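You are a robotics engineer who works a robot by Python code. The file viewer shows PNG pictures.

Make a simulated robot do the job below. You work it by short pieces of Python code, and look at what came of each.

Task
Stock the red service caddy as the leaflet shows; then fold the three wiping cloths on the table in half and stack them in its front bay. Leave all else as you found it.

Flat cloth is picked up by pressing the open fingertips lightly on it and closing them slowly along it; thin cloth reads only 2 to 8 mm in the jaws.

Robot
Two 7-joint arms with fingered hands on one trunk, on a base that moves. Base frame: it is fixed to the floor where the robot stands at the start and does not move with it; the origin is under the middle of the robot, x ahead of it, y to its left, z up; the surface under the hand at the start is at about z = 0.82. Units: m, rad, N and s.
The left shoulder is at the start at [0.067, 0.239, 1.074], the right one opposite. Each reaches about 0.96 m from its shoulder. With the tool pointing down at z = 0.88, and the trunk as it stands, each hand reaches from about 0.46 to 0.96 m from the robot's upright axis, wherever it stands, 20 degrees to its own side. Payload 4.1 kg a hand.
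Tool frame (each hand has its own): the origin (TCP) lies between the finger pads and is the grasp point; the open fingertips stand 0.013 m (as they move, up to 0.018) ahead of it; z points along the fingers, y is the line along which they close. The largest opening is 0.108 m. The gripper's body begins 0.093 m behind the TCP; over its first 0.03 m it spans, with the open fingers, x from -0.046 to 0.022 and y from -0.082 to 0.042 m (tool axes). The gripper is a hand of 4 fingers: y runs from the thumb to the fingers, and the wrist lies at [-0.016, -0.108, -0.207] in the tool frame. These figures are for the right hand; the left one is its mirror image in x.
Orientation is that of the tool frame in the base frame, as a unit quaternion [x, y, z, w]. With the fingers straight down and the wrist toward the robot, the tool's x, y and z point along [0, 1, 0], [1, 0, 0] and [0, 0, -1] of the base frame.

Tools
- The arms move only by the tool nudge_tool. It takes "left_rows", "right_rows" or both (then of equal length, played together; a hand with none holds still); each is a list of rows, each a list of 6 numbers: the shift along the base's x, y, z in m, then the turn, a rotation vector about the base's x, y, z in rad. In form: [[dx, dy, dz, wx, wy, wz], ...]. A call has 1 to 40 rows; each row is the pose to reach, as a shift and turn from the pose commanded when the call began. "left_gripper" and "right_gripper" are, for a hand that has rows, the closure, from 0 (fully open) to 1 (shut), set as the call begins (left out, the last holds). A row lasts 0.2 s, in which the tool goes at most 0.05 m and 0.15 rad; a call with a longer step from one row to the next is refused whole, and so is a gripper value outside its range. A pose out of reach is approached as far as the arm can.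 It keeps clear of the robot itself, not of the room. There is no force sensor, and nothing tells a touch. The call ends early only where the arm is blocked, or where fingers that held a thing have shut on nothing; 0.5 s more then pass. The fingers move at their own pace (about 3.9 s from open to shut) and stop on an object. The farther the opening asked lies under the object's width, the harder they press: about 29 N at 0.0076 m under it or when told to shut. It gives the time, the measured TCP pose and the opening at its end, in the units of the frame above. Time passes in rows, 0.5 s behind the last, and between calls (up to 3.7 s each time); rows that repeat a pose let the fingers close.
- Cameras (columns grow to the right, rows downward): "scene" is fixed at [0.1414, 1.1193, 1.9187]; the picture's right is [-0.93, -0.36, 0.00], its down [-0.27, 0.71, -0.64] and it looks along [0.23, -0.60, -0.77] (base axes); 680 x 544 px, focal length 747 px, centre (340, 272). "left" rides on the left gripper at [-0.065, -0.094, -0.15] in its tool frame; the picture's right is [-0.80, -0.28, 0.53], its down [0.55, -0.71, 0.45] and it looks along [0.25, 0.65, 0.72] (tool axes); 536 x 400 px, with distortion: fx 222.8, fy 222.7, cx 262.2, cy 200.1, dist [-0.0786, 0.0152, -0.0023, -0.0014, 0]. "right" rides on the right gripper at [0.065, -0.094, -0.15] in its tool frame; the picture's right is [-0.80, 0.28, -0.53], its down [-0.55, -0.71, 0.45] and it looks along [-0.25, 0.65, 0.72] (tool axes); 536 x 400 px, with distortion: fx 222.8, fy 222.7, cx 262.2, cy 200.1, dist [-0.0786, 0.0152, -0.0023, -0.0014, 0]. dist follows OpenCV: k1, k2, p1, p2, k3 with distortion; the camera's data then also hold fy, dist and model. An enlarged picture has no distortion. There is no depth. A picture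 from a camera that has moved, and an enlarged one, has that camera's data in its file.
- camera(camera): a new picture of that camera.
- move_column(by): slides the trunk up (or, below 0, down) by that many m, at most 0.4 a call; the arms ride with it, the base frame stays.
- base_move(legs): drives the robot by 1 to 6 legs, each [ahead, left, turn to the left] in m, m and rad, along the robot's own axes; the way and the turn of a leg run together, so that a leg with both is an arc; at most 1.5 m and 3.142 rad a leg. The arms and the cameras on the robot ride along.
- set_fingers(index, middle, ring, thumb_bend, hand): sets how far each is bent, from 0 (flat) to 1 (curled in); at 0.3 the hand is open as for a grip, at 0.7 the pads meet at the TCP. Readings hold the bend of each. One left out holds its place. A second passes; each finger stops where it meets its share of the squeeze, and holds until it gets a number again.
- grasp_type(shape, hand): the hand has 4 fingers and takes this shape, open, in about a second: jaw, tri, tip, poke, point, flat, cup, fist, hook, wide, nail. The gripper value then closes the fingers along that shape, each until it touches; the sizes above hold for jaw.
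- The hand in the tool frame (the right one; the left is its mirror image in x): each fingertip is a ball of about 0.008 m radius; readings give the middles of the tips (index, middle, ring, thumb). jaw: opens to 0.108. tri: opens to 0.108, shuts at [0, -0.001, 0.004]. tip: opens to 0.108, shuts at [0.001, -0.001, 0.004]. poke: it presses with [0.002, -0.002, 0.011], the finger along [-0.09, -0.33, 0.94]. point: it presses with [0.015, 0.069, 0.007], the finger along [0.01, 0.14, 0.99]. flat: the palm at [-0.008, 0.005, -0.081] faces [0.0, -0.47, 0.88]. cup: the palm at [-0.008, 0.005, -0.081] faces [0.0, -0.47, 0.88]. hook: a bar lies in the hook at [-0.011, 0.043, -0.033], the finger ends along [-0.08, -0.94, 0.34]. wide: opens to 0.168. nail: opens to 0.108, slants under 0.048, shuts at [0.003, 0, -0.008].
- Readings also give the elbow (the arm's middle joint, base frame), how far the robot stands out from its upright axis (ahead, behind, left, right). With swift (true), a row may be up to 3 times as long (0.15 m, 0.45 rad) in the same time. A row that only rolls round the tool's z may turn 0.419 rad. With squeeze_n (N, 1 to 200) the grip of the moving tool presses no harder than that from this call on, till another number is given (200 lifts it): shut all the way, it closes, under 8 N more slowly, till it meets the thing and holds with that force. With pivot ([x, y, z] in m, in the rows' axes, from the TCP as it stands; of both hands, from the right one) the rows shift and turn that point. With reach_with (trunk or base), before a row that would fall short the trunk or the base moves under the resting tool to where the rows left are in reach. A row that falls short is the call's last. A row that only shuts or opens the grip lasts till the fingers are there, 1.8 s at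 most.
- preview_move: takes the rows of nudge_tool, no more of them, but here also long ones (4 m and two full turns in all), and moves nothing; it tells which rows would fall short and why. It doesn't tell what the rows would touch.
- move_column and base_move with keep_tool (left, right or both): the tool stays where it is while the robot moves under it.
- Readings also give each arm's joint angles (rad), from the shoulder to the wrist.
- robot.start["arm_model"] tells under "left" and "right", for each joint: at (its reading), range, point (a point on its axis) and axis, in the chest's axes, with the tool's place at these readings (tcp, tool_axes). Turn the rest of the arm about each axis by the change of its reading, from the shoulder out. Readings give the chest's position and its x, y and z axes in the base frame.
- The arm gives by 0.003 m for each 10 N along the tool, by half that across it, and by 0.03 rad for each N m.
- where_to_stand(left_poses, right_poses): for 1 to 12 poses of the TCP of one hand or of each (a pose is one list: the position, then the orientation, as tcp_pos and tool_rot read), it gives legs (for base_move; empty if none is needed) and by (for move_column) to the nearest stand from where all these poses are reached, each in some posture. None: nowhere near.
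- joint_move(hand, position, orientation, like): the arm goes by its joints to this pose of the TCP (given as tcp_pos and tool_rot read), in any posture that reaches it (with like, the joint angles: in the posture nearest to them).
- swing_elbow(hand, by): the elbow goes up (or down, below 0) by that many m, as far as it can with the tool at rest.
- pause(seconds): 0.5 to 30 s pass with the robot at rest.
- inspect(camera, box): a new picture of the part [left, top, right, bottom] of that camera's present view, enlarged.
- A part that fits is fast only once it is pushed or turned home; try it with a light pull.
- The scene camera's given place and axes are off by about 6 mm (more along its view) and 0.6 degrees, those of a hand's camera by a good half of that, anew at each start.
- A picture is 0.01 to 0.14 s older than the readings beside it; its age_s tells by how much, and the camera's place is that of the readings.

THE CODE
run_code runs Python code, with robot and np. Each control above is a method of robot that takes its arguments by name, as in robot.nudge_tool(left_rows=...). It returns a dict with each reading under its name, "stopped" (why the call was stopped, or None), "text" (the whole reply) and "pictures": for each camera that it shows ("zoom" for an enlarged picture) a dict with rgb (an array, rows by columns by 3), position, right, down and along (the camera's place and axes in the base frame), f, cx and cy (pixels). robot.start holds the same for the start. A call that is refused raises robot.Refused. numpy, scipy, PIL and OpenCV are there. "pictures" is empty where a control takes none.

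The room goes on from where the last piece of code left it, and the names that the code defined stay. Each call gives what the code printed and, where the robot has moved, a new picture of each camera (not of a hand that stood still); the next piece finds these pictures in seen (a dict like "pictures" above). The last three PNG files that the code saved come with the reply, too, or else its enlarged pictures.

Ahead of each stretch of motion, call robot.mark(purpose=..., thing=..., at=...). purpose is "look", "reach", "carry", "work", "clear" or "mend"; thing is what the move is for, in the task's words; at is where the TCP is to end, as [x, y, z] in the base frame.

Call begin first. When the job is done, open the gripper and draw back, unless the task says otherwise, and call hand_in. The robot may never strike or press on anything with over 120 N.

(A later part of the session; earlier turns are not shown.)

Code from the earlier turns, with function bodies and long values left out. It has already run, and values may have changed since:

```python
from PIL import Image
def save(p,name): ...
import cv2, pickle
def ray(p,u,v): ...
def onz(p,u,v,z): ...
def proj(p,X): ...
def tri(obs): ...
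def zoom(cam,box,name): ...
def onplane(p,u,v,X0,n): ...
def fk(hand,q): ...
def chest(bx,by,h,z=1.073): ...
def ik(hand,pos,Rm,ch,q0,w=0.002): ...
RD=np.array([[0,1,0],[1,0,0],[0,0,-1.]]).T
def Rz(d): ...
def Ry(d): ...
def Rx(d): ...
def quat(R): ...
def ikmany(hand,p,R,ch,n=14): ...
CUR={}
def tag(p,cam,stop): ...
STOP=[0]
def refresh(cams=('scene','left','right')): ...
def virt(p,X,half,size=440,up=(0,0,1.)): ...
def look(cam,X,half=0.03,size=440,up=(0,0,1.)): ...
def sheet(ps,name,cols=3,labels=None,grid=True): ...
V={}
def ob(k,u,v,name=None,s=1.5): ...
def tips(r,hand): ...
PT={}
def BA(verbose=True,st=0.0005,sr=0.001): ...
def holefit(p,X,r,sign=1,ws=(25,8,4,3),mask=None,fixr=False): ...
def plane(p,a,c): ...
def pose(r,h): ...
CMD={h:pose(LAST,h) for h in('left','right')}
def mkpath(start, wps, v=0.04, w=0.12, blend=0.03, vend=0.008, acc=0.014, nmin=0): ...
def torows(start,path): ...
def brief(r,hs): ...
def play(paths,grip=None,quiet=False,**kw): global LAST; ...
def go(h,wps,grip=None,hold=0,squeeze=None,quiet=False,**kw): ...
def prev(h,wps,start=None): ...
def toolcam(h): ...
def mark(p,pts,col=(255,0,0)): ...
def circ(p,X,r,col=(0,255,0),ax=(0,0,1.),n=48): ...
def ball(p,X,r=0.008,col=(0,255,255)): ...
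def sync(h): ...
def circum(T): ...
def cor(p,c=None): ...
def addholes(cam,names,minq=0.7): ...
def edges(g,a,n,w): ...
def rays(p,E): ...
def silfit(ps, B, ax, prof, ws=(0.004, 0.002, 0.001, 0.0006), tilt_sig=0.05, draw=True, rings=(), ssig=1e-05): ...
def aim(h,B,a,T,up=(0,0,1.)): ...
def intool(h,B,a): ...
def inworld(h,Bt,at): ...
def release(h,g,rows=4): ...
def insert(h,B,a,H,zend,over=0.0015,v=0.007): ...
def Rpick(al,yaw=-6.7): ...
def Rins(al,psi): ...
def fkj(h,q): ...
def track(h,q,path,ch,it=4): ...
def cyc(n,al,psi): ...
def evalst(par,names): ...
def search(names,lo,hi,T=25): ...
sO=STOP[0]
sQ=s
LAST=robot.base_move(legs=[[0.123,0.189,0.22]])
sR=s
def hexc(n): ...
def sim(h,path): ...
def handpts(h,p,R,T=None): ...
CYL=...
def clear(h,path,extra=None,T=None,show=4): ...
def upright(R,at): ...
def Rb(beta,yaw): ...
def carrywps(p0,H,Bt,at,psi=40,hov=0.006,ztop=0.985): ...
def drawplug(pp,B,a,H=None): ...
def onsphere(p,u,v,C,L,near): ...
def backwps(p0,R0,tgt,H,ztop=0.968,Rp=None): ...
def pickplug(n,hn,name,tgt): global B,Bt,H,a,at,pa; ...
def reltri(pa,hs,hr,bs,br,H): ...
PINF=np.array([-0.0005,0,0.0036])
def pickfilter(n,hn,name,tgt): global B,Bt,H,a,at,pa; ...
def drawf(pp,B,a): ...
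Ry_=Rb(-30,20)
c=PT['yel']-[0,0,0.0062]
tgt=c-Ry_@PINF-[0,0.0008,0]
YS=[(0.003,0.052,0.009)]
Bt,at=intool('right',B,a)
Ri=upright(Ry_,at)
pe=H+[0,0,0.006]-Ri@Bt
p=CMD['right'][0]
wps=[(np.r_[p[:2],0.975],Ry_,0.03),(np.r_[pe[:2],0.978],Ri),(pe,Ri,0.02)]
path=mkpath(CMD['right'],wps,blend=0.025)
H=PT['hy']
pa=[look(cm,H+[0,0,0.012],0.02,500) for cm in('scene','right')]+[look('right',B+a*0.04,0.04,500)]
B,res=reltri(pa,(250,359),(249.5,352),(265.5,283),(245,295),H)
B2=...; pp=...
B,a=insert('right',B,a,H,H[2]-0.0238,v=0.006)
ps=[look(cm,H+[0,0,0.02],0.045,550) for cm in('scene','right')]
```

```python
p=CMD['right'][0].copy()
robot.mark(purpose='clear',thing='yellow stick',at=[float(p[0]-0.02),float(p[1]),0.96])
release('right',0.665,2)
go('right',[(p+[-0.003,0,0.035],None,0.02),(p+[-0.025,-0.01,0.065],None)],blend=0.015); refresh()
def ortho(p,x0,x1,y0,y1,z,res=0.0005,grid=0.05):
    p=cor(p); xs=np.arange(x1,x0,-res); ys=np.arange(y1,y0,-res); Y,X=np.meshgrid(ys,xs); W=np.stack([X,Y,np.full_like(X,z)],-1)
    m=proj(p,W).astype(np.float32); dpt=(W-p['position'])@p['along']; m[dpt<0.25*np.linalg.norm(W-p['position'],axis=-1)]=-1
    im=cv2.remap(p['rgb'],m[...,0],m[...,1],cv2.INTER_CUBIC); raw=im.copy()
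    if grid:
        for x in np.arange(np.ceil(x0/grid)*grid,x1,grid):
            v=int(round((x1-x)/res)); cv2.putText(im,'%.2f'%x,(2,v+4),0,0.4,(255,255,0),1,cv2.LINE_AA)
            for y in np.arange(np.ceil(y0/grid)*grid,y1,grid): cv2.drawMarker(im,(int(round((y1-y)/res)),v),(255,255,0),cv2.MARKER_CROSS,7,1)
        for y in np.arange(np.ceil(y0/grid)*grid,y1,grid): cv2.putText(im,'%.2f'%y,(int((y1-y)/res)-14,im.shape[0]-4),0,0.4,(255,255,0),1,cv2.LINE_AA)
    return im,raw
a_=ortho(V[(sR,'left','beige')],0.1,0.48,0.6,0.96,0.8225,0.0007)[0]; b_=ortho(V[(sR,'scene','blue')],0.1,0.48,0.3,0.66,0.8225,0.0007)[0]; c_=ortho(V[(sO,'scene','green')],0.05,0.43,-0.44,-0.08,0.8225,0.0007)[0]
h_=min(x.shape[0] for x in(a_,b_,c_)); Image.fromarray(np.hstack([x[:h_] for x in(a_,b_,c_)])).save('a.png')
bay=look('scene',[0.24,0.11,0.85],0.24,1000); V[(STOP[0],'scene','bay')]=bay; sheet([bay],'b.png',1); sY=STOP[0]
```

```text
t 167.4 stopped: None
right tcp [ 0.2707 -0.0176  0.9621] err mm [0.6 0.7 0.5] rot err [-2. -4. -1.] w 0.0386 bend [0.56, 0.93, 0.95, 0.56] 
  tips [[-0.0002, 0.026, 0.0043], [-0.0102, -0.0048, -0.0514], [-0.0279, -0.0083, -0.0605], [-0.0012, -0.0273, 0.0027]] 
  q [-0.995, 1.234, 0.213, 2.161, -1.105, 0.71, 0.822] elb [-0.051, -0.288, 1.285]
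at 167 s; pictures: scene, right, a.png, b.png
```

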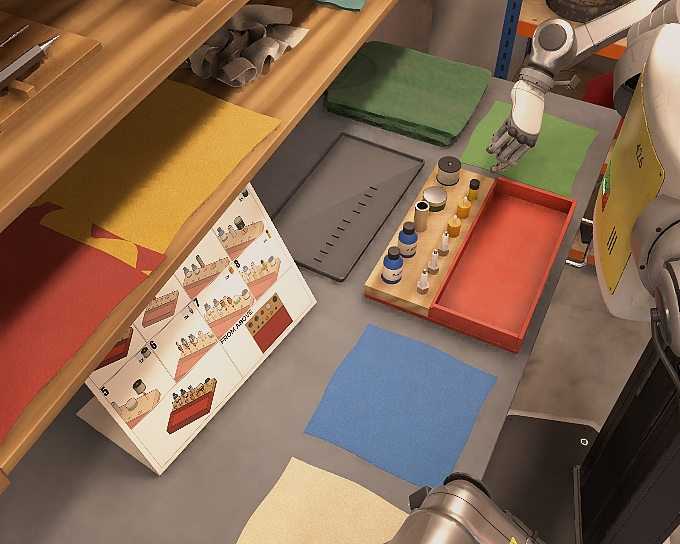

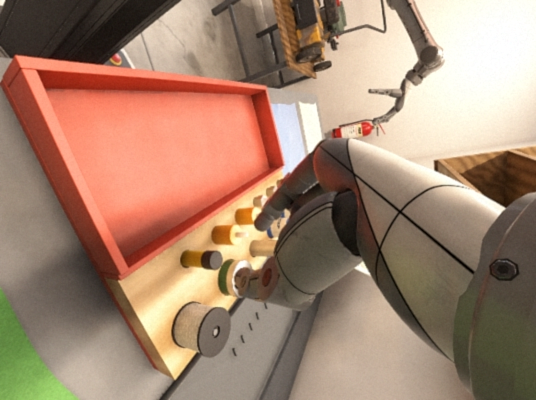

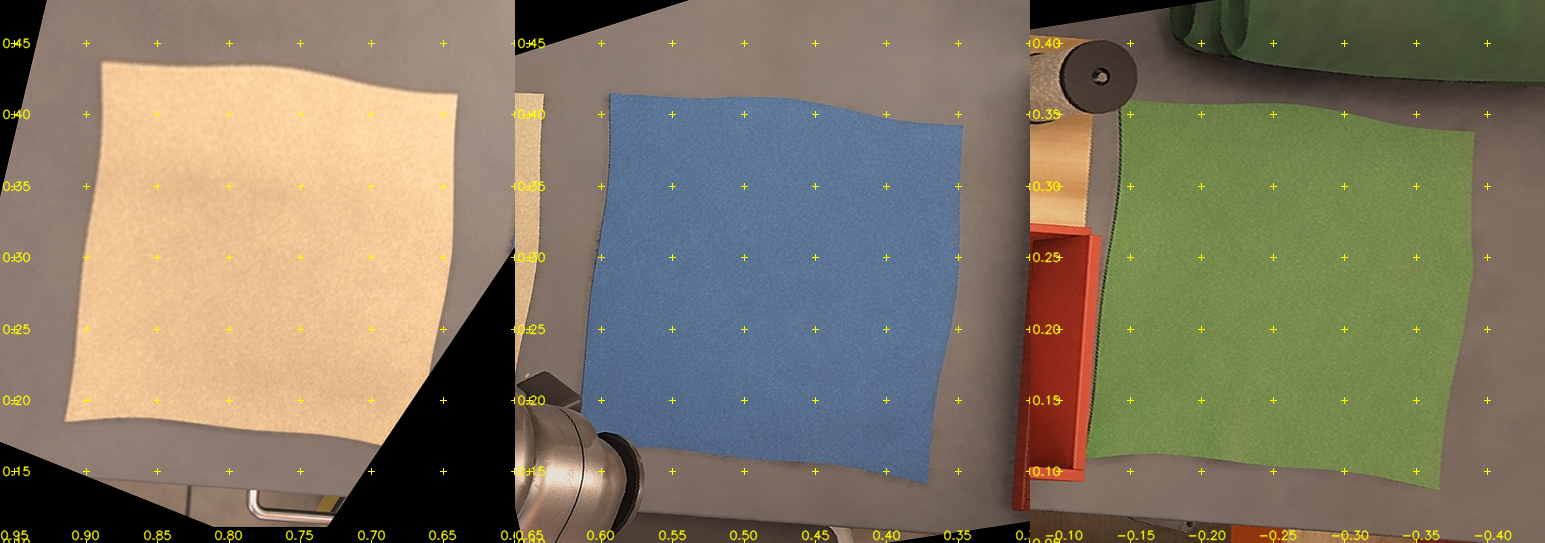

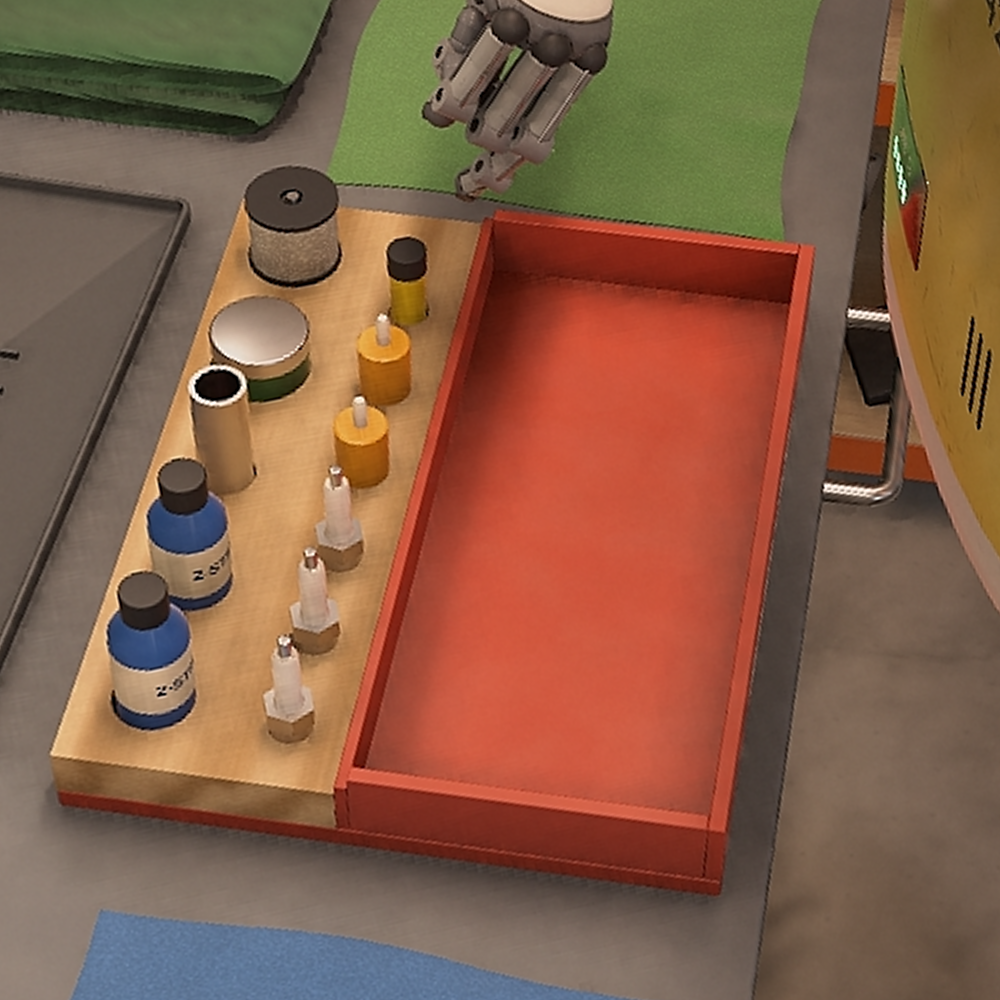

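```python
bay=cor(V[(sY,'scene','bay')]); q1=cor(V[(sQ,'right','bay1')]); q2=cor(V[(sQ,'right','bay2')])
print('top near right',tri([(bay,815,246),(q1,103,264)])); print('top near left',tri([(bay,727,822),(q2,103,246)]))
print('top far left',tri([(bay,349,768),(q2,521,257)]))
print('floor near right',onz(bay,790,303,0.8325),'far right',onz(bay,493,273,0.8325),'near left',onz(q2,126,328,0.8325),'far left',onz(q2,517,340,0.8325))
print('table corner of caddy',onz(bay,720,894,0.8205))
def cloth_corners(p,x0,x1,y0,y1,z,test,res=0.0005):
    im,raw=ortho(p,x0,x1,y0,y1,z,res); m=test(raw.astype(float)).astype(np.uint8); m=cv2.morphologyEx(m,cv2.MORPH_OPEN,np.ones((3,3)))
    n,l,st,ce=cv2.connectedComponentsWithStats(m); k=1+st[1:,4].argmax(); vv,uu=np.nonzero(l==k); X=x1-vv*res; Y=y1-uu*res
    return {nm:np.array([X[i],Y[i]]) for nm,i in dict(FL=np.argmax(X+Y),FR=np.argmax(X-Y),NL=np.argmax(-X+Y),NR=np.argmax(-X-Y)).items()},np.array([X.mean(),Y.mean()]),len(X)*res*res
isblue=lambda r:(r[...,2]>r[...,0]+15); isgreen=lambda r:(r[...,1]>r[...,0]+8)&(r[...,1]>r[...,2]+35); isbeige=lambda r:(r[...,0]>r[...,2]+50)&(r[...,0]>175)
for z in (0.82,0.8225):
    print(z,'scene',cloth_corners(V[(sR,'scene','blue')],0.1,0.48,0.3,0.63,z,isblue))
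    print(z,'right',cloth_corners(V[(sR,'right','full')],0.1,0.48,0.3,0.63,z,isblue))
    print(z,'left',cloth_corners(V[(sR,'left','beige')],0.1,0.48,0.62,0.96,z,isbeige))
    print(z,'green',cloth_corners(V[(sO,'scene','green')],0.05,0.37,-0.44,-0.1,z,isgreen))
g1=cor(V[(sO,'right','green')]); g2=cor(V[(sO,'scene','green')])
print('green FR',tri([(g1,160,185),(g2,197,200)]))
o1,n1=plane(g1,(100,0),(122,80)); o2,n2=plane(g2,(165,20),(170,110))
print('rack post',[np.linalg.solve(np.array([n1,n2,[0,0,1]]),[n1@o1,n2@o2,z]) for z in(0.5,0.8)])
sc=cor(CUR['scene'])
for uv in [(520,22),(604,166),(665,190),(590,258),(630,275)]: print(uv,[onz(sc,*uv,z).round(2) for z in(0.1,0.4,0.7)])
```

```text
top near right (array([ 0.0953, -0.0671,  0.867 ]), [0.0004, 0.0004])
top near left (array([0.1228, 0.308 , 0.8694]), [0.0001, 0.0001])
top far left (array([0.2873, 0.2952, 0.8701]), [0.0006, 0.0006])
floor near right [ 0.1051 -0.0604  0.8325] far right [ 0.2608 -0.0684  0.8325] near left [0.1297 0.3044 0.8325] far left [0.288  0.2924 0.8325]
table corner of caddy [0.123  0.3104 0.8205]
0.82 scene ({'FL': array([0.4155, 0.5915]), 'FR': array([0.393 , 0.3455]), 'NL': array([0.1775, 0.602 ]), 'NR': array([0.143, 0.37 ])}, array([0.2837, 0.4775]), 0.0617595)
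0.82 right ({'FL': array([0.412 , 0.5955]), 'FR': array([0.391, 0.348]), 'NL': array([0.165 , 0.6195]), 'NR': array([0.142 , 0.3725])}, array([0.2806, 0.4807]), 0.06288250000000001)
0.82 left ({'FL': array([0.4385, 0.889 ]), 'FR': array([0.416 , 0.6395]), 'NL': array([0.186 , 0.9155]), 'NR': array([0.1685, 0.6925])}, array([0.3063, 0.7754]), 0.06298725000000001)
0.82 green ({'FL': array([ 0.3575, -0.149 ]), 'FR': array([ 0.3375, -0.392 ]), 'NL': array([ 0.1105, -0.123 ]), 'NR': array([ 0.089 , -0.3685])}, array([ 0.2281, -0.2602]), 0.06188675)
0.8225 scene ({'FL': array([0.4145, 0.5935]), 'FR': array([0.392, 0.347]), 'NL': array([0.178 , 0.6035]), 'NR': array([0.143 , 0.3715])}, array([0.2834, 0.4789]), 0.061472250000000006)
0.8225 right ({'FL': array([0.411 , 0.5925]), 'FR': array([0.391 , 0.3465]), 'NL': array([0.167 , 0.6165]), 'NR': array([0.143, 0.371])}, array([0.281, 0.478]), 0.06191775)
0.8225 left ({'FL': array([0.437, 0.888]), 'FR': array([0.4135, 0.64  ]), 'NL': array([0.1855, 0.9145]), 'NR': array([0.169, 0.693])}, array([0.3055, 0.7756]), 0.06214625)
0.8225 green ({'FL': array([ 0.356, -0.145]), 'FR': array([ 0.3365, -0.389 ]), 'NL': array([ 0.1105, -0.1205]), 'NR': array([ 0.0885, -0.3645])}, array([ 0.2279, -0.2571]), 0.06161400000000001)
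green FR (array([ 0.3374, -0.3896,  0.8224]), [0.0003, 0.0003])
rack post [array([ 0.3887, -0.6693,  0.5   ]), array([ 0.4104, -0.7947,  0.8   ])]
(520, 22) [array([ 0.5 , -1.98,  0.1 ]), array([ 0.44, -1.47,  0.4 ]), array([ 0.39, -0.96,  0.7 ])]
(604, 166) [array([ 0.  , -1.14,  0.1 ]), array([ 0.03, -0.77,  0.4 ]), array([ 0.05, -0.4 ,  0.7 ])]
(665, 190) [array([-0.22, -1.1 ,  0.1 ]), array([-0.16, -0.73,  0.4 ]), array([-0.1 , -0.37,  0.7 ])]
(590, 258) [array([-0.02, -0.67,  0.1 ]), array([ 0.  , -0.38,  0.4 ]), array([ 0.03, -0.08,  0.7 ])]
(630, 275) [array([-0.15, -0.65,  0.1 ]), array([-0.11, -0.36,  0.4 ]), array([-0.06, -0.07,  0.7 ])]
at 167 s; pictures: none, as the robot has not moved
```

```python
YAW=-4.2; U=Rz(YAW)[:,0]; W_=Rz(YAW)[:,1]; BAY=np.array([0.196,0.117,0.8325])
CL=dict(blue=np.array([0.281,0.480,0.8224]),beige=np.array([0.3045,0.776,0.8224]),green=np.array([0.2265,-0.258,0.8224]))
CY=-5.3; UC=Rz(CY)[:,0]; WC=Rz(CY)[:,1]; HS=0.098; SG={'left':1,'right':-1}
RC=Rz(CY)@RD
def Rlay(t): return Rz(YAW)@Ry(-t)@RD
def relpose(h,st):
    x,y,hd=LAST['robot x, y, heading']; p,R=CMD[h]; d=Rz(np.degrees(st[2]-hd)); return d@(p-[x,y,0])+[st[0],st[1],0],d@R
CMD['left']=toolcam('left'); CMD['right']=toolcam('right')
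for back in(0.47,0.52):
    st=np.r_[(CL['blue']-back*U)[:2],np.radians(YAW)]; ch1=chest(*st,1.323)
    st2=np.r_[(BAY-(back-0.06)*U)[:2],np.radians(YAW)]; ch2=chest(*st2,1.323); print(st,st2)
    for h in('left','right'):
        g=CL['blue']+SG[h]*HS*WC
        Q,E,PP=track(h,LAST[h+'_joint angles'],mkpath(relpose(h,st),[(g+[0,0,0.12],RC),(g+[0,0,0.012],RC)]),ch1); print(h,'pick',Q[-1].round(2),E.max().round(4),PP[-1,3].round(2))
        Q,E,PP=track(h,Q[-1],mkpath((g+[0,0,0.012],RC),[(g+[0,0,0.19],RC)]),ch1); print(h,'lift',Q[-1].round(2),E.max().round(4),PP[-1,3].round(2))
        b=BAY+SG[h]*HS*W_
        Q,E,PP=track(h,Q[-1],mkpath((b+0.06*U+[0,0,0.18],RC),[(b+0.06*U+[0,0,0.11],Rlay(10)),(b-0.035*U+[0,0,0.03],Rlay(30))]),ch2); print(h,'lay',Q[-1].round(2),E.max().round(4),PP[-1,3].round(2),PP[-1,5].round(2))
```

```text
[-0.1877  0.5144 -0.0733] [-0.2129  0.147  -0.0733]
left pick [ 0.18  0.44 -0.96  2.04 -0.17 -1.44  1.07] 0.0085 [-0.    0.88  0.98]
left lift [ 0.4   0.36 -0.82  2.4   0.02 -1.99  0.98] 0.0004 [0.08 0.84 1.  ]
left lay [-0.1   0.56 -1.22  2.05 -1.07 -1.23  1.51] 0.0 [-0.14  0.56  0.98] [-0.03  0.25  0.99]
right pick [ 0.48  0.66 -1.35  2.09 -0.05 -1.48  1.54] 0.0382 [0.04 0.06 1.05]
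right lift [ 0.68  0.67 -1.14  2.47  0.27 -1.91  1.5 ] 0.0 [0.1  0.07 1.1 ]
right lay [ 0.3   0.67 -1.66  2.08 -0.92 -1.61  1.79] 0.0 [-0.06 -0.31  1.02] [-0.04  0.02  0.99]
[-0.2376  0.5181 -0.0733] [-0.2628  0.1507 -0.0733]
left pick [ 0.27  0.42 -0.92  1.93 -0.08 -1.4   1.06] 0.0 [-0.01  0.87  0.98]
left lift [ 0.48  0.39 -0.77  2.28  0.12 -1.9   0.98] 0.0 [0.06 0.85 1.02]
left lay [-0.03  0.53 -1.14  2.01 -0.97 -1.19  1.47] 0.0 [-0.16  0.55  0.98] [-0.03  0.25  0.99]
right pick [-0.06 -0.17 -0.03  2.06 -2.84  1.33  2.98] 0.1581 [-0.17  0.34  0.94]
right lift [ 0.25 -0.05 -0.06  2.35 -2.84  1.9   2.98] 0.1623 [-0.06  0.29  0.96]
right lay [-0.66 -0.32 -0.14  2.1  -2.83  0.39  2.49] 0.1608 [-0.38  0.06  1.01] [-0.04  0.02  0.99]
at 167 s; pictures: none, as the robot has not moved
```

```python
CYL['yel']=(PT['hy'][:2],0.01,0.901)
st=np.r_[(CL['blue']-0.52*U)[:2],np.radians(YAW)]; ch1=chest(*st,1.323)
gR=CL['blue']-HS*WC; gL=CL['blue']+HS*WC
JT=[[0.009,0.061,0.004],[-0.01,0.062,0.004],[-0.028,0.062,0],[-0.007,-0.061,0.002]]
def jpath(h,qa,qb,ch,n=15):
    out=[];el=[]
    for t in np.linspace(0,1,n):
        x,R,P,J=fkj(h,qa+(qb-qa)*t); out.append((ch[1]@x+ch[0],ch[1]@R)); el.append(ch[1]@P[3]+ch[0])
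    return out,np.array(el)
qa=np.array(LAST['right_joint angles'])
for zz in(0.09,0.13):
    Q,E,PP=track('right',[0.35,0.5,-0.85,2.1,0.0,-1.6,1.05],[(gR+[0,0,zz],RC)]*3,ch1); qb=Q[-1]; print(qb.round(2),E[-1],PP[-1,3])
    jp,el=jpath('right',qa,qb,ch1); print(np.array([p for p,R in jp])[::2].round(3)); print(el[::3].round(2)); clear('right',jp,T=JT)
pl=mkpath(relpose('left',st),[(gL+[0,0,0.10],RC),(gL+[0,0,0.035],RC)])
Q,E,PP=track('left',LAST['left_joint angles'],pl,ch1); print(Q[::3].round(2),PP[::3,3].round(2),E.max())
def leg(st):
    x,y,hd=LAST['robot x, y, heading']; th=st[2]-hd; d=Rz(-np.degrees(hd))[:2,:2]@(np.array(st[:2])-[x,y])
    if abs(th)>1e-6:
        Vm=np.array([[np.sin(th),-(1-np.cos(th))],[1-np.cos(th),np.sin(th)]])/th; d=np.linalg.solve(Vm,d)
    return [float(d[0]),float(d[1]),float(th)]
print(leg(st))
```

```text
[ 0.35  0.44 -0.89  2.12 -0.02 -1.64  1.07] 2.7511642410880956e-16 [-0.0375  0.1338  0.9959]
[[-0.012  0.12   0.963]
 [ 0.083  0.12   0.979]
 [ 0.157  0.112  0.989]
 [ 0.215  0.114  0.979]
 [ 0.258  0.145  0.954]
 [ 0.286  0.21   0.926]
 [ 0.292  0.297  0.91 ]
 [ 0.272  0.382  0.912]]
[[-0.4  -0.05  1.28]
 [-0.38 -0.03  1.18]
 [-0.32 -0.    1.09]
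 [-0.22  0.04  1.02]
 [-0.11  0.09  0.99]]
 clearance [('b1', (0.004, 12, 16)), ('b2', (0.017, 10, 11)), ('p1', (0.017, 12, 15)), ('p2', (0.025, 11, 15)), ('caddy', (0.028, 11, 0)), ('p3', (0.038, 10, 15))]
[ 0.4   0.43 -0.86  2.2   0.03 -1.76  1.06] 1.576213700060856e-16 [-0.0183  0.1371  1.0033]
[[-0.012  0.12   0.963]
 [ 0.089  0.121  0.987]
 [ 0.167  0.111  1.005]
 [ 0.225  0.112  1.002]
 [ 0.268  0.143  0.981]
 [ 0.295  0.21   0.957]
 [ 0.297  0.298  0.945]
 [ 0.272  0.382  0.952]]
[[-0.4  -0.05  1.28]
 [-0.38 -0.03  1.18]
 [-0.31 -0.    1.09]
 [-0.21  0.04  1.02]
 [-0.1   0.09  1.  ]]
 clearance [('b1', (0.02, 12, 15)), ('b2', (0.035, 11, 15)), ('p1', (0.041, 12, 15)), ('p2', (0.053, 11, 15)), ('caddy', (0.06, 11, 0)), ('p3', (0.066, 9, 0))]
[[-0.3   1.07  0.27  2.33  0.9  -1.28  0.48]
 [-0.12  0.98 -0.07  2.43  0.62 -1.39  0.69]
 [ 0.1   0.79 -0.43  2.42  0.33 -1.55  0.84]
 [ 0.25  0.56 -0.71  2.29  0.1  -1.64  0.92]
 [ 0.3   0.4  -0.86  2.07 -0.04 -1.56  0.99]] [[-0.18  1.09  1.15]
 [-0.13  1.07  1.11]
 [-0.07  1.01  1.05]
 [-0.01  0.92  1.01]
 [-0.    0.86  0.99]] 6.994262547697355e-11
[-0.16309113663762495, 0.23097673159629836, -0.28630382858376185]
at 167 s; pictures: none, as the robot has not moved
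```

```python
robot.mark(purpose='reach',thing='blue wiping cloth',at=[float(gR[0]),float(gR[1]),0.833])
LAST=robot.base_move(legs=[leg(st)]); STOP[0]+=1; print(LAST['stopped'],LAST['robot x, y, heading'],LAST['right_tcp_pos'],LAST['left_tcp_pos'])
def chnow(): return (np.array(LAST['chest position']),np.array(LAST['chest axes']).T)
PJ=np.array([0.20,0.385,0.955]); RJ=Rz(CY)@Ry(-8)@RD
Q,E,PP=track('right',[0.35,0.5,-0.85,2.1,0.0,-1.6,1.05],[(PJ,RJ)]*3,chnow()); qb=Q[-1]; print(qb.round(2),E[-1],PP[-1,3])
jp,el=jpath('right',np.array(LAST['right_joint angles']),qb,chnow()); clear('right',jp); print(np.array([p for p,R in jp])[::2].round(3))
```

```text
None [-0.2415, 0.5209, -0.072] [-0.0098, 0.1232, 0.9614] [0.2387, 0.9996, 1.0478]
[ 0.24  0.47 -1.02  2.37 -0.28 -1.75  1.1 ] 2.833924464077117e-16 [-0.0824  0.1246  0.9839]
 clearance [('p1', (0.064, 11, 7)), ('p2', (0.074, 10, 7)), ('caddy', (0.077, 12, 0)), ('p3', (0.093, 9, 7)), ('b1', (0.104, 11, 7)), ('b2', (0.114, 9, 7))]
[[-0.012  0.122  0.961]
 [ 0.073  0.14   0.978]
 [ 0.14   0.147  0.993]
 [ 0.188  0.159  0.995]
 [ 0.22   0.19   0.983]
 [ 0.235  0.246  0.966]
 [ 0.229  0.317  0.954]
 [ 0.2    0.385  0.955]]
at 169 s; pictures: scene, right, left
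```

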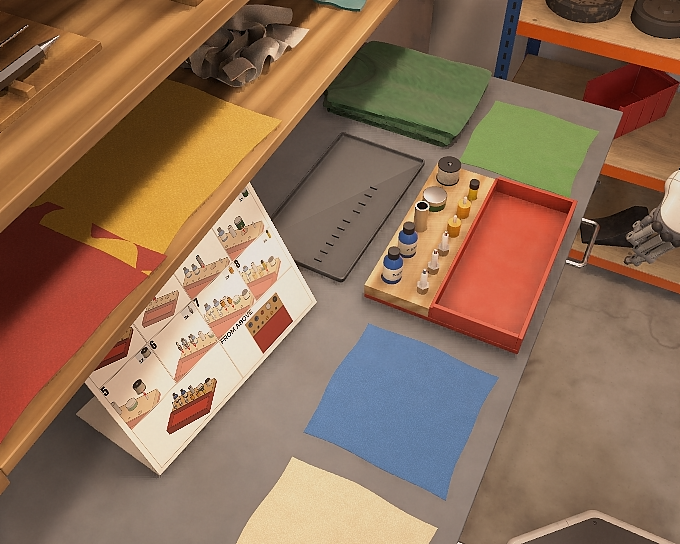

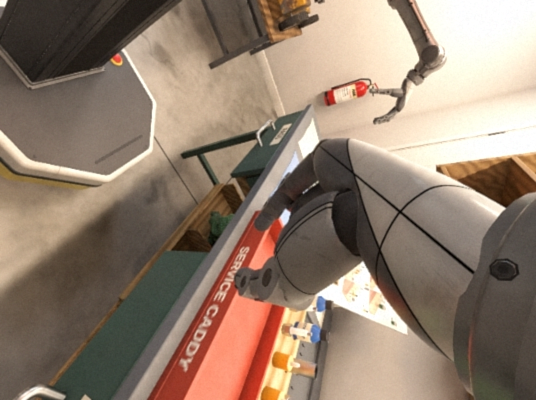

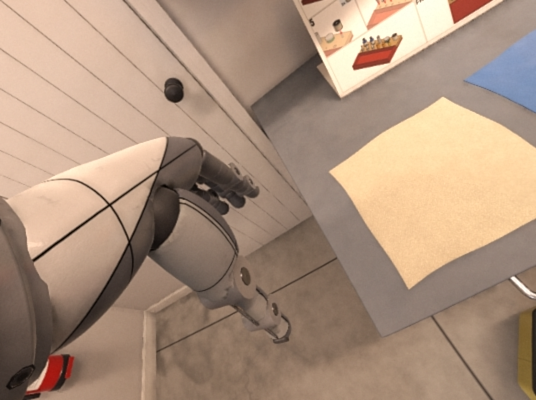

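```python
refresh(); s=STOP[0]; sZ=s
V[(s,'scene','blue')]=look('scene',CL['blue'],0.2,900); V[(s,'scene','green')]=look('scene',CL['green'],0.2,900); V[(s,'scene','bay')]=look('scene',[0.24,0.11,0.85],0.24,1000); V[(s,'left','beige')]=look('left',CL['beige'],0.2,900); V[(s,'scene','full')]=CUR['scene']
cb=cloth_corners(V[(s,'scene','blue')],0.1,0.48,0.3,0.635,0.8224,isblue); print(cb)
print(cloth_corners(V[(s,'scene','green')],0.05,0.37,-0.44,-0.1,0.8224,isgreen)); print(cloth_corners(V[(s,'left','beige')],0.1,0.48,0.62,0.96,0.8224,isbeige))
CL['blue'][:2]=cb[1]; gR=CL['blue']-HS*WC; gL=CL['blue']+HS*WC
LAST=robot.joint_move(hand='right',position=[float(x) for x in PJ],orientation=[float(x) for x in quat(RJ)],like=[float(x) for x in qb]); STOP[0]+=1; print(LAST['stopped'],LAST['right_joint angles'])
LAST=robot.grasp_type(shape='jaw',hand='right'); STOP[0]+=1
refresh(); CMD['left']=toolcam('left'); CMD['right']=toolcam('right')
def both(wl,wr,grip=None,hold=0,quiet=False,squeeze=None,**kw):
    pl=mkpath(CMD['left'],wl,**kw); pr=mkpath(CMD['right'],wr,**kw); N=max(len(pl),len(pr))
    kw['nmin']=max(N,kw.get('nmin',0)); pl=mkpath(CMD['left'],wl,**kw); pr=mkpath(CMD['right'],wr,**kw)
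    return play({'left':pl+[pl[-1]]*hold,'right':pr+[pr[-1]]*hold},None if grip is None else {'left':grip,'right':grip},quiet,**({'squeeze_n':squeeze} if squeeze else {}))
def tcpfor(g,h): return g+WC*SG[h]*(-0.0005)
both([(gL+[0,0,0.10],RC),(gL+[0,0,0.022],RC,0.025)],[(gR+[0,0,0.09],RC),(gR+[0,0,0.022],RC,0.025)],grip=0.52,blend=0.04)
refresh()
ps=[look(h,g,0.05,450) for h,g in(('left',gL),('right',gR))]+[look('scene',g,0.05,450) for g in(gL,gR)]
for q,h in zip(ps,('left','right','left','right')):
    for T in tips(LAST,h): ball(q,T)
    mark(q,[gL,gR])
sheet(ps,'a.png',2)
```

```text
({'FL': array([0.415, 0.593]), 'FR': array([0.392, 0.347]), 'NL': array([0.165 , 0.6195]), 'NR': array([0.143 , 0.3715])}, array([0.2824, 0.48  ]), 0.0620505)
({'FL': array([ 0.356, -0.145]), 'FR': array([ 0.337, -0.389]), 'NL': array([ 0.1105, -0.1205]), 'NR': array([ 0.089, -0.365])}, array([ 0.2279, -0.2571]), 0.061574)
({'FL': array([0.4375, 0.8885]), 'FR': array([0.415, 0.641]), 'NL': array([0.186 , 0.9145]), 'NR': array([0.2365, 0.658 ])}, array([0.3088, 0.778 ]), 0.06049500000000001)
None [0.251, 0.501, -1.033, 2.388, -0.264, -1.745, 1.133]
t 178.6 stopped: None
left tcp [0.2907 0.5764 0.846 ] err mm [-0.8 -1.1  1.6] rot err [-1.  4.  3.] w 0.052 bend [0.51, 0.51, 0.51, 0.5] 
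  tips [[-0.0091, 0.0335, 0.0041], [0.0093, 0.0338, 0.0047], [0.0268, 0.034, 0.0001], [0.0034, -0.0337, 0.0029]] 
  q [0.264, 0.384, -0.89, 1.96, -0.096, -1.445, 1.014] elb [-0.018, 0.863, 0.978]
right tcp [0.2731 0.3818 0.8439] err mm [-0.3 -0.6 -0.5] rot err [-4. -1.  2.] w 0.0522 bend [0.51, 0.51, 0.5, 0.51] 
  tips [[0.0072, 0.0328, 0.0035], [-0.0098, 0.034, 0.0041], [-0.027, 0.0345, 0.0], [-0.0029, -0.0331, 0.0034]] 
  q [0.297, 0.468, -0.96, 1.984, -0.08, -1.45, 1.136] elb [-0.06, 0.128, 0.992]
at 179 s; pictures: scene, right, left, a.png
```

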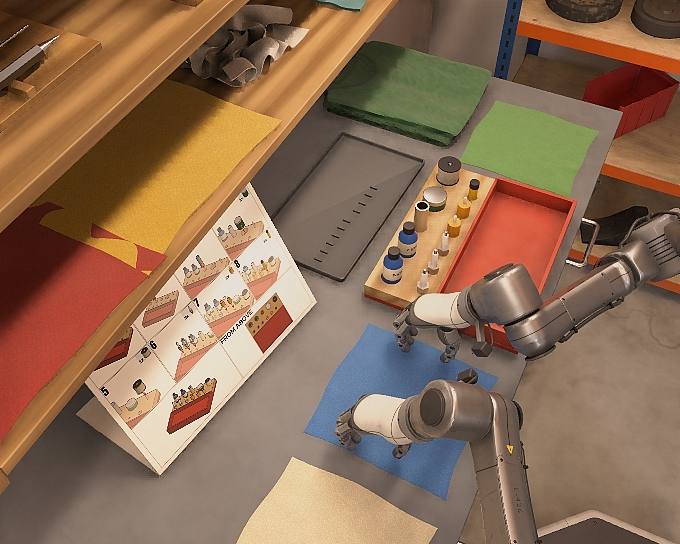

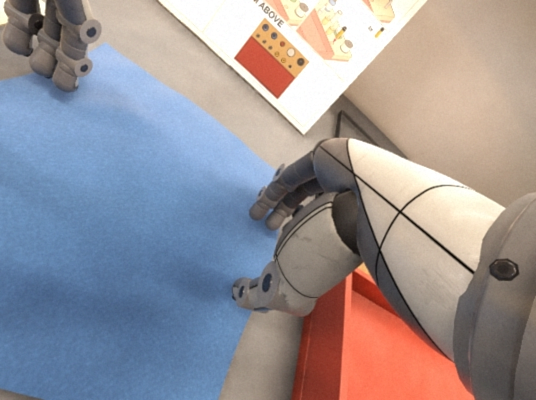

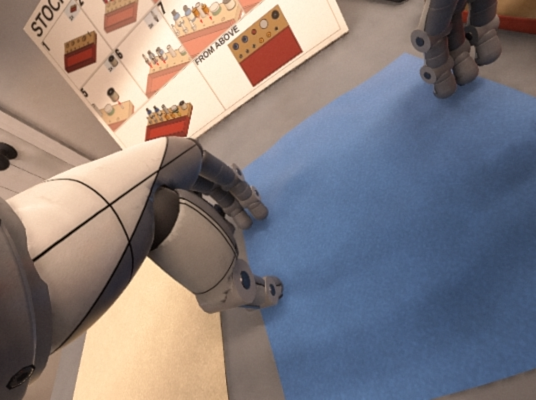

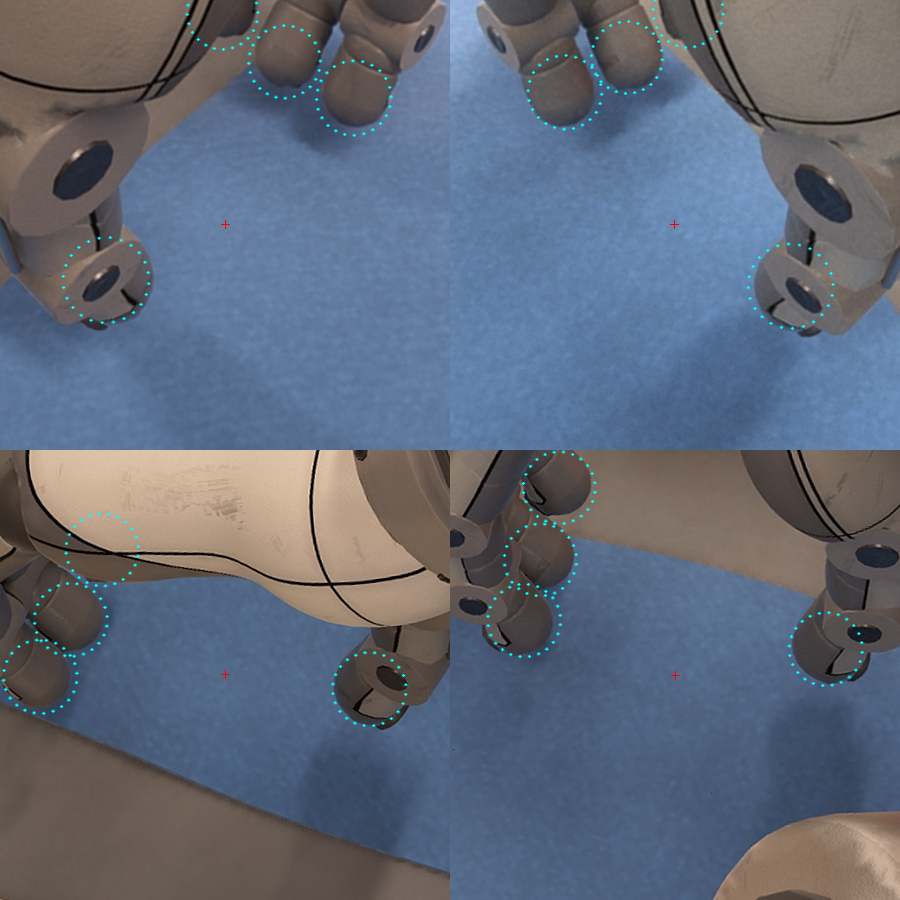

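```python
CMD['left']=toolcam('left'); CMD['right']=toolcam('right')
ZP=0.0088
both([(gL+[0,0,ZP],RC)],[(gR+[0,0,ZP],RC)],v=0.005); refresh()
print(toolcam('left')[0],toolcam('right')[0])
ps=[look(h,g,0.05,450) for h,g in(('left',gL),('right',gR))]+[look('scene',g,0.05,450) for g in(gL,gR)]
sheet(ps,'a.png',2)
```

```text
t 179.7 stopped: None
left tcp [0.2918 0.5771 0.833 ] err mm [ 0.3 -0.4  1.8] rot err [ 4. -7. -5.] w 0.0518 bend [0.51, 0.51, 0.51, 0.5] 
  tips [[-0.0074, 0.0332, 0.0046], [0.0099, 0.0327, 0.0042], [0.0268, 0.034, 0.0001], [0.0034, -0.0337, 0.0029]] 
  q [0.251, 0.386, -0.901, 1.923, -0.117, -1.396, 1.016] elb [-0.022, 0.864, 0.977]
right tcp [0.2729 0.3821 0.833 ] err mm [-0.5 -0.3  1.8] rot err [-3. -3.  2.] w 0.0522 bend [0.51, 0.51, 0.5, 0.51] 
  tips [[0.0072, 0.0328, 0.0035], [-0.0098, 0.034, 0.0041], [-0.027, 0.0345, 0.0], [-0.0029, -0.0331, 0.0034]] 
  q [0.286, 0.464, -0.965, 1.955, -0.094, -1.419, 1.141] elb [-0.063, 0.129, 0.991]
[0.2919 0.5773 0.8331] [0.2731 0.3821 0.833 ]
at 180 s; pictures: scene, right, left, a.png
```

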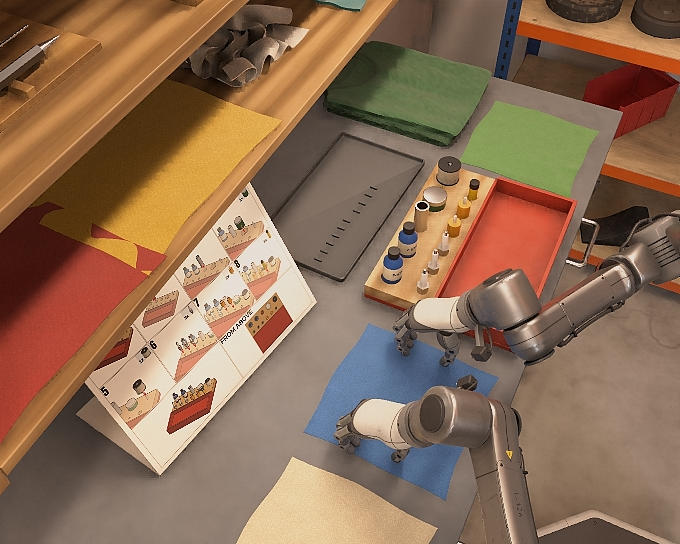

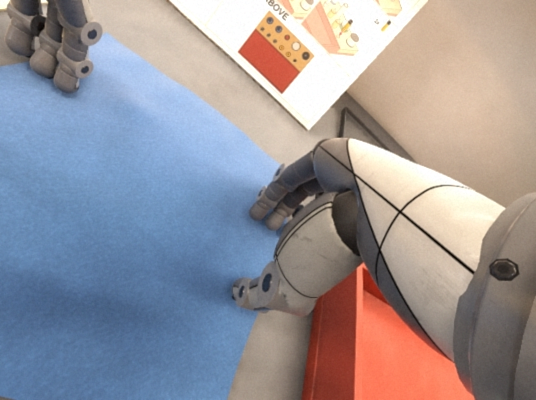

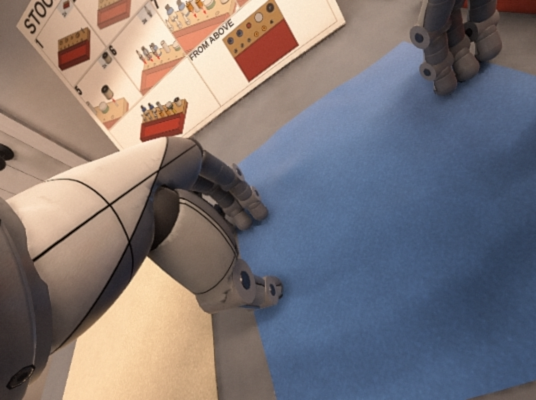

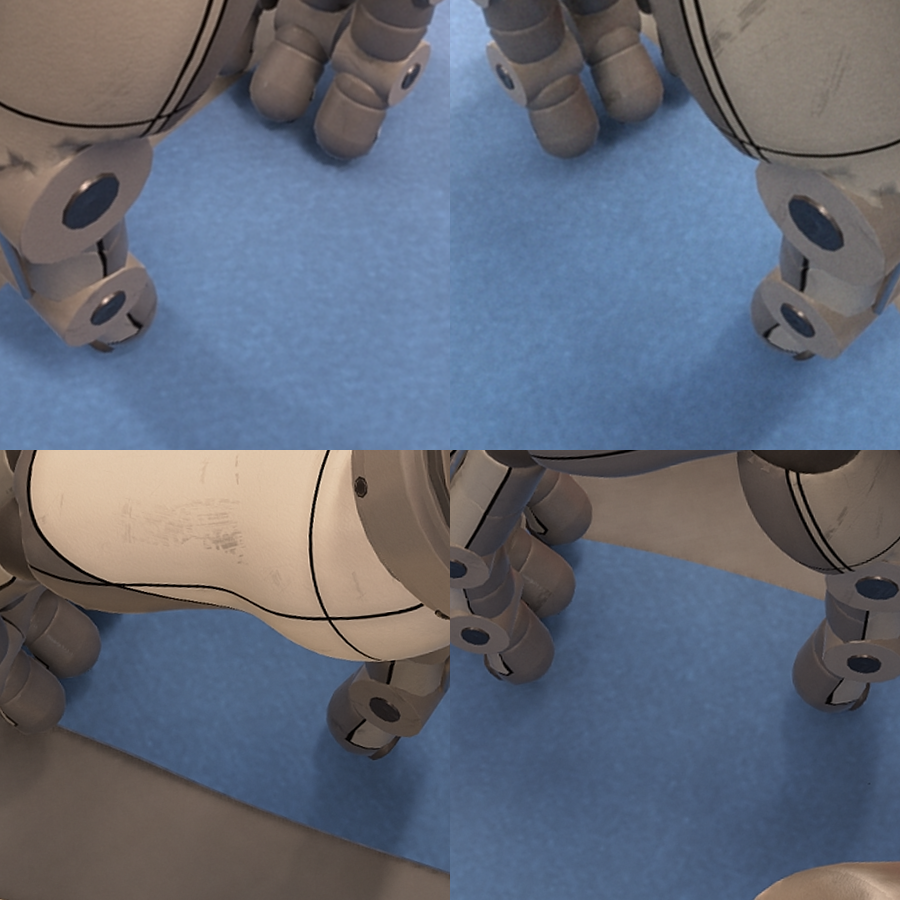

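```python
robot.mark(purpose='work',thing='blue wiping cloth (pinch its centre line and fold it)',at=[float(gR[0]),float(gR[1]),0.99])
play({'left':[CMD['left']]*9,'right':[CMD['right']]*9},{'left':1.0,'right':1.0},squeeze_n=25); refresh()
ps=[look(h,g+[0,0,0.01],0.06,500) for h,g in(('left',gL),('right',gR))]+[look('scene',g+[0,0,0.01],0.06,500) for g in(gL,gR)]
sheet(ps,'a.png',2)
```

```text
t 184.6 stopped: None
left tcp [0.2915 0.577  0.8344] err mm [ 0.  -0.5  3.2] rot err [-0. -3. -5.] w 0.0 bend [0.7, 0.71, 0.72, 0.66] 
  tips [[-0.0086, 0.0017, 0.0038], [0.014, 0.0002, 0.0042], [0.0274, -0.0011, -0.0006], [0.0002, -0.013, 0.0033]] 
  q [0.255, 0.386, -0.897, 1.927, -0.11, -1.4, 1.014] elb [-0.022, 0.864, 0.977]
right tcp [0.2733 0.3836 0.835 ] err mm [-0.1  1.2  3.8] rot err [-3. -6.  2.] w 0.0 bend [0.71, 0.71, 0.72, 0.65] 
  tips [[0.0088, 0.0015, 0.0046], [-0.0142, 0.001, 0.0041], [-0.0278, -0.001, 0.0004], [-0.0006, -0.0137, 0.0026]] 
  q [0.29, 0.461, -0.965, 1.957, -0.093, -1.422, 1.141] elb [-0.062, 0.13, 0.991]
at 185 s; pictures: scene, right, left, a.png
```

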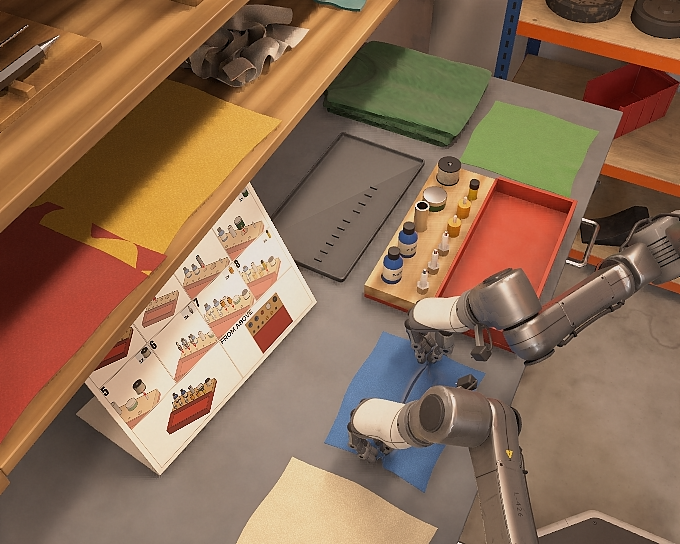

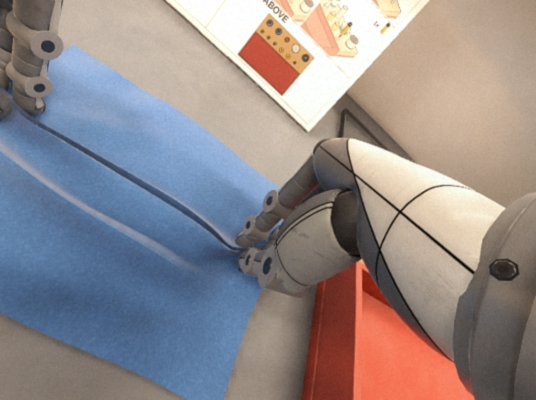

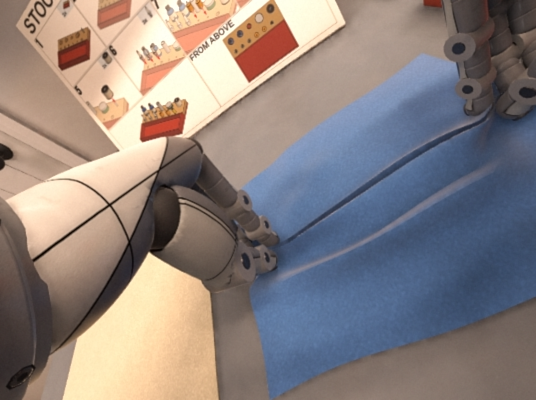

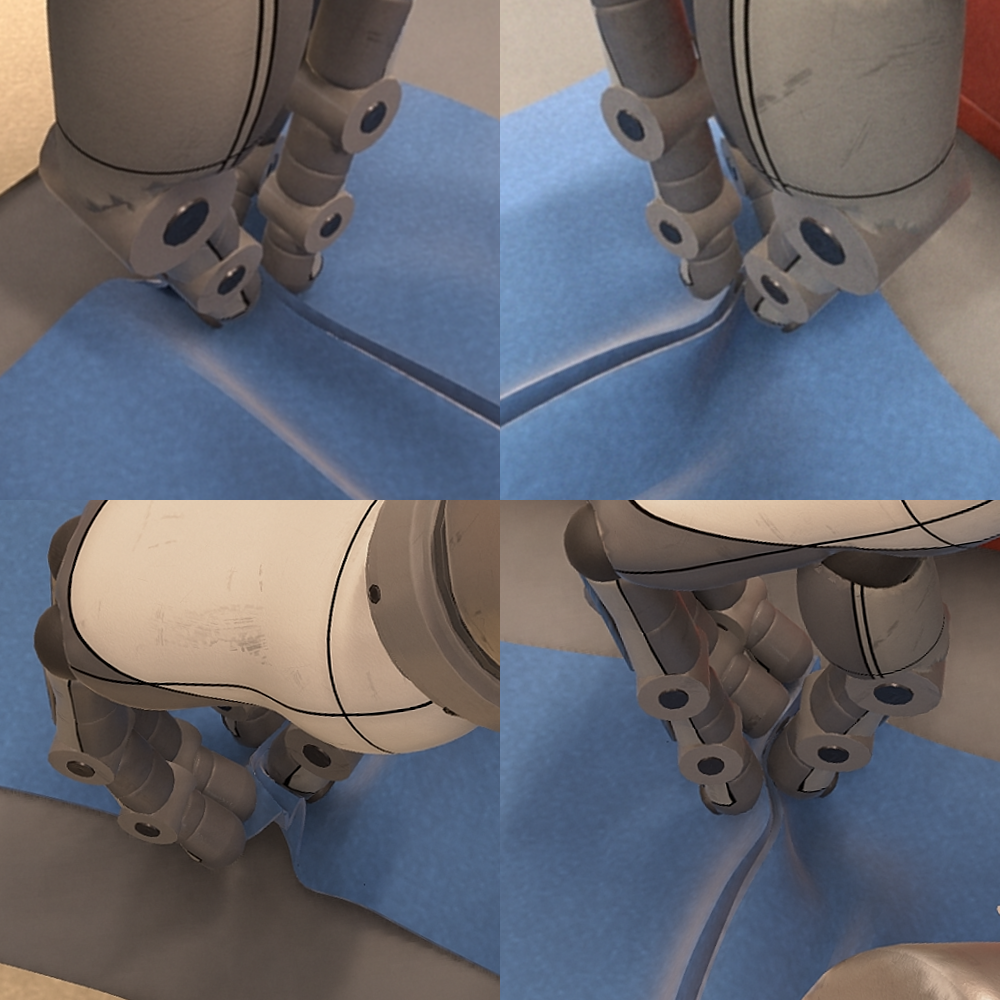

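```python
both([(gL+[0,0,0.05],RC)],[(gR+[0,0,0.05],RC)],v=0.008); refresh()
ps=[look(h,g+[0,0,0.03],0.07,500) for h,g in(('left',gL),('right',gR))]+[look('scene',g+[0,0,0.03],0.07,500) for g in(gL,gR)]
sheet(ps,'a.png',2)
```

```text
t 186.3 stopped: None
left tcp [0.2909 0.5774 0.872 ] err mm [-0.6 -0.1 -0.4] rot err [ 1. -1. -5.] w 0.0 bend [0.7, 0.72, 0.72, 0.66] 
  tips [[-0.0086, 0.0017, 0.0038], [0.0125, 0.0001, 0.0026], [0.0261, -0.0018, -0.0001], [0.0003, -0.0125, 0.0028]] 
  q [0.286, 0.391, -0.88, 2.025, -0.073, -1.511, 0.995] elb [-0.009, 0.865, 0.981]
right tcp [0.2734 0.3829 0.8727] err mm [0.  0.5 0.3] rot err [-1. -1.  2.] w 0.0 bend [0.71, 0.71, 0.72, 0.65] 
  tips [[0.0097, 0.0014, 0.0043], [-0.0139, -0.0005, 0.0038], [-0.0272, -0.0024, -0.0014], [-0.0006, -0.0137, 0.0026]] 
  q [0.323, 0.469, -0.942, 2.053, -0.051, -1.531, 1.121] elb [-0.049, 0.127, 0.996]
at 186 s; pictures: scene, right, left, a.png
```

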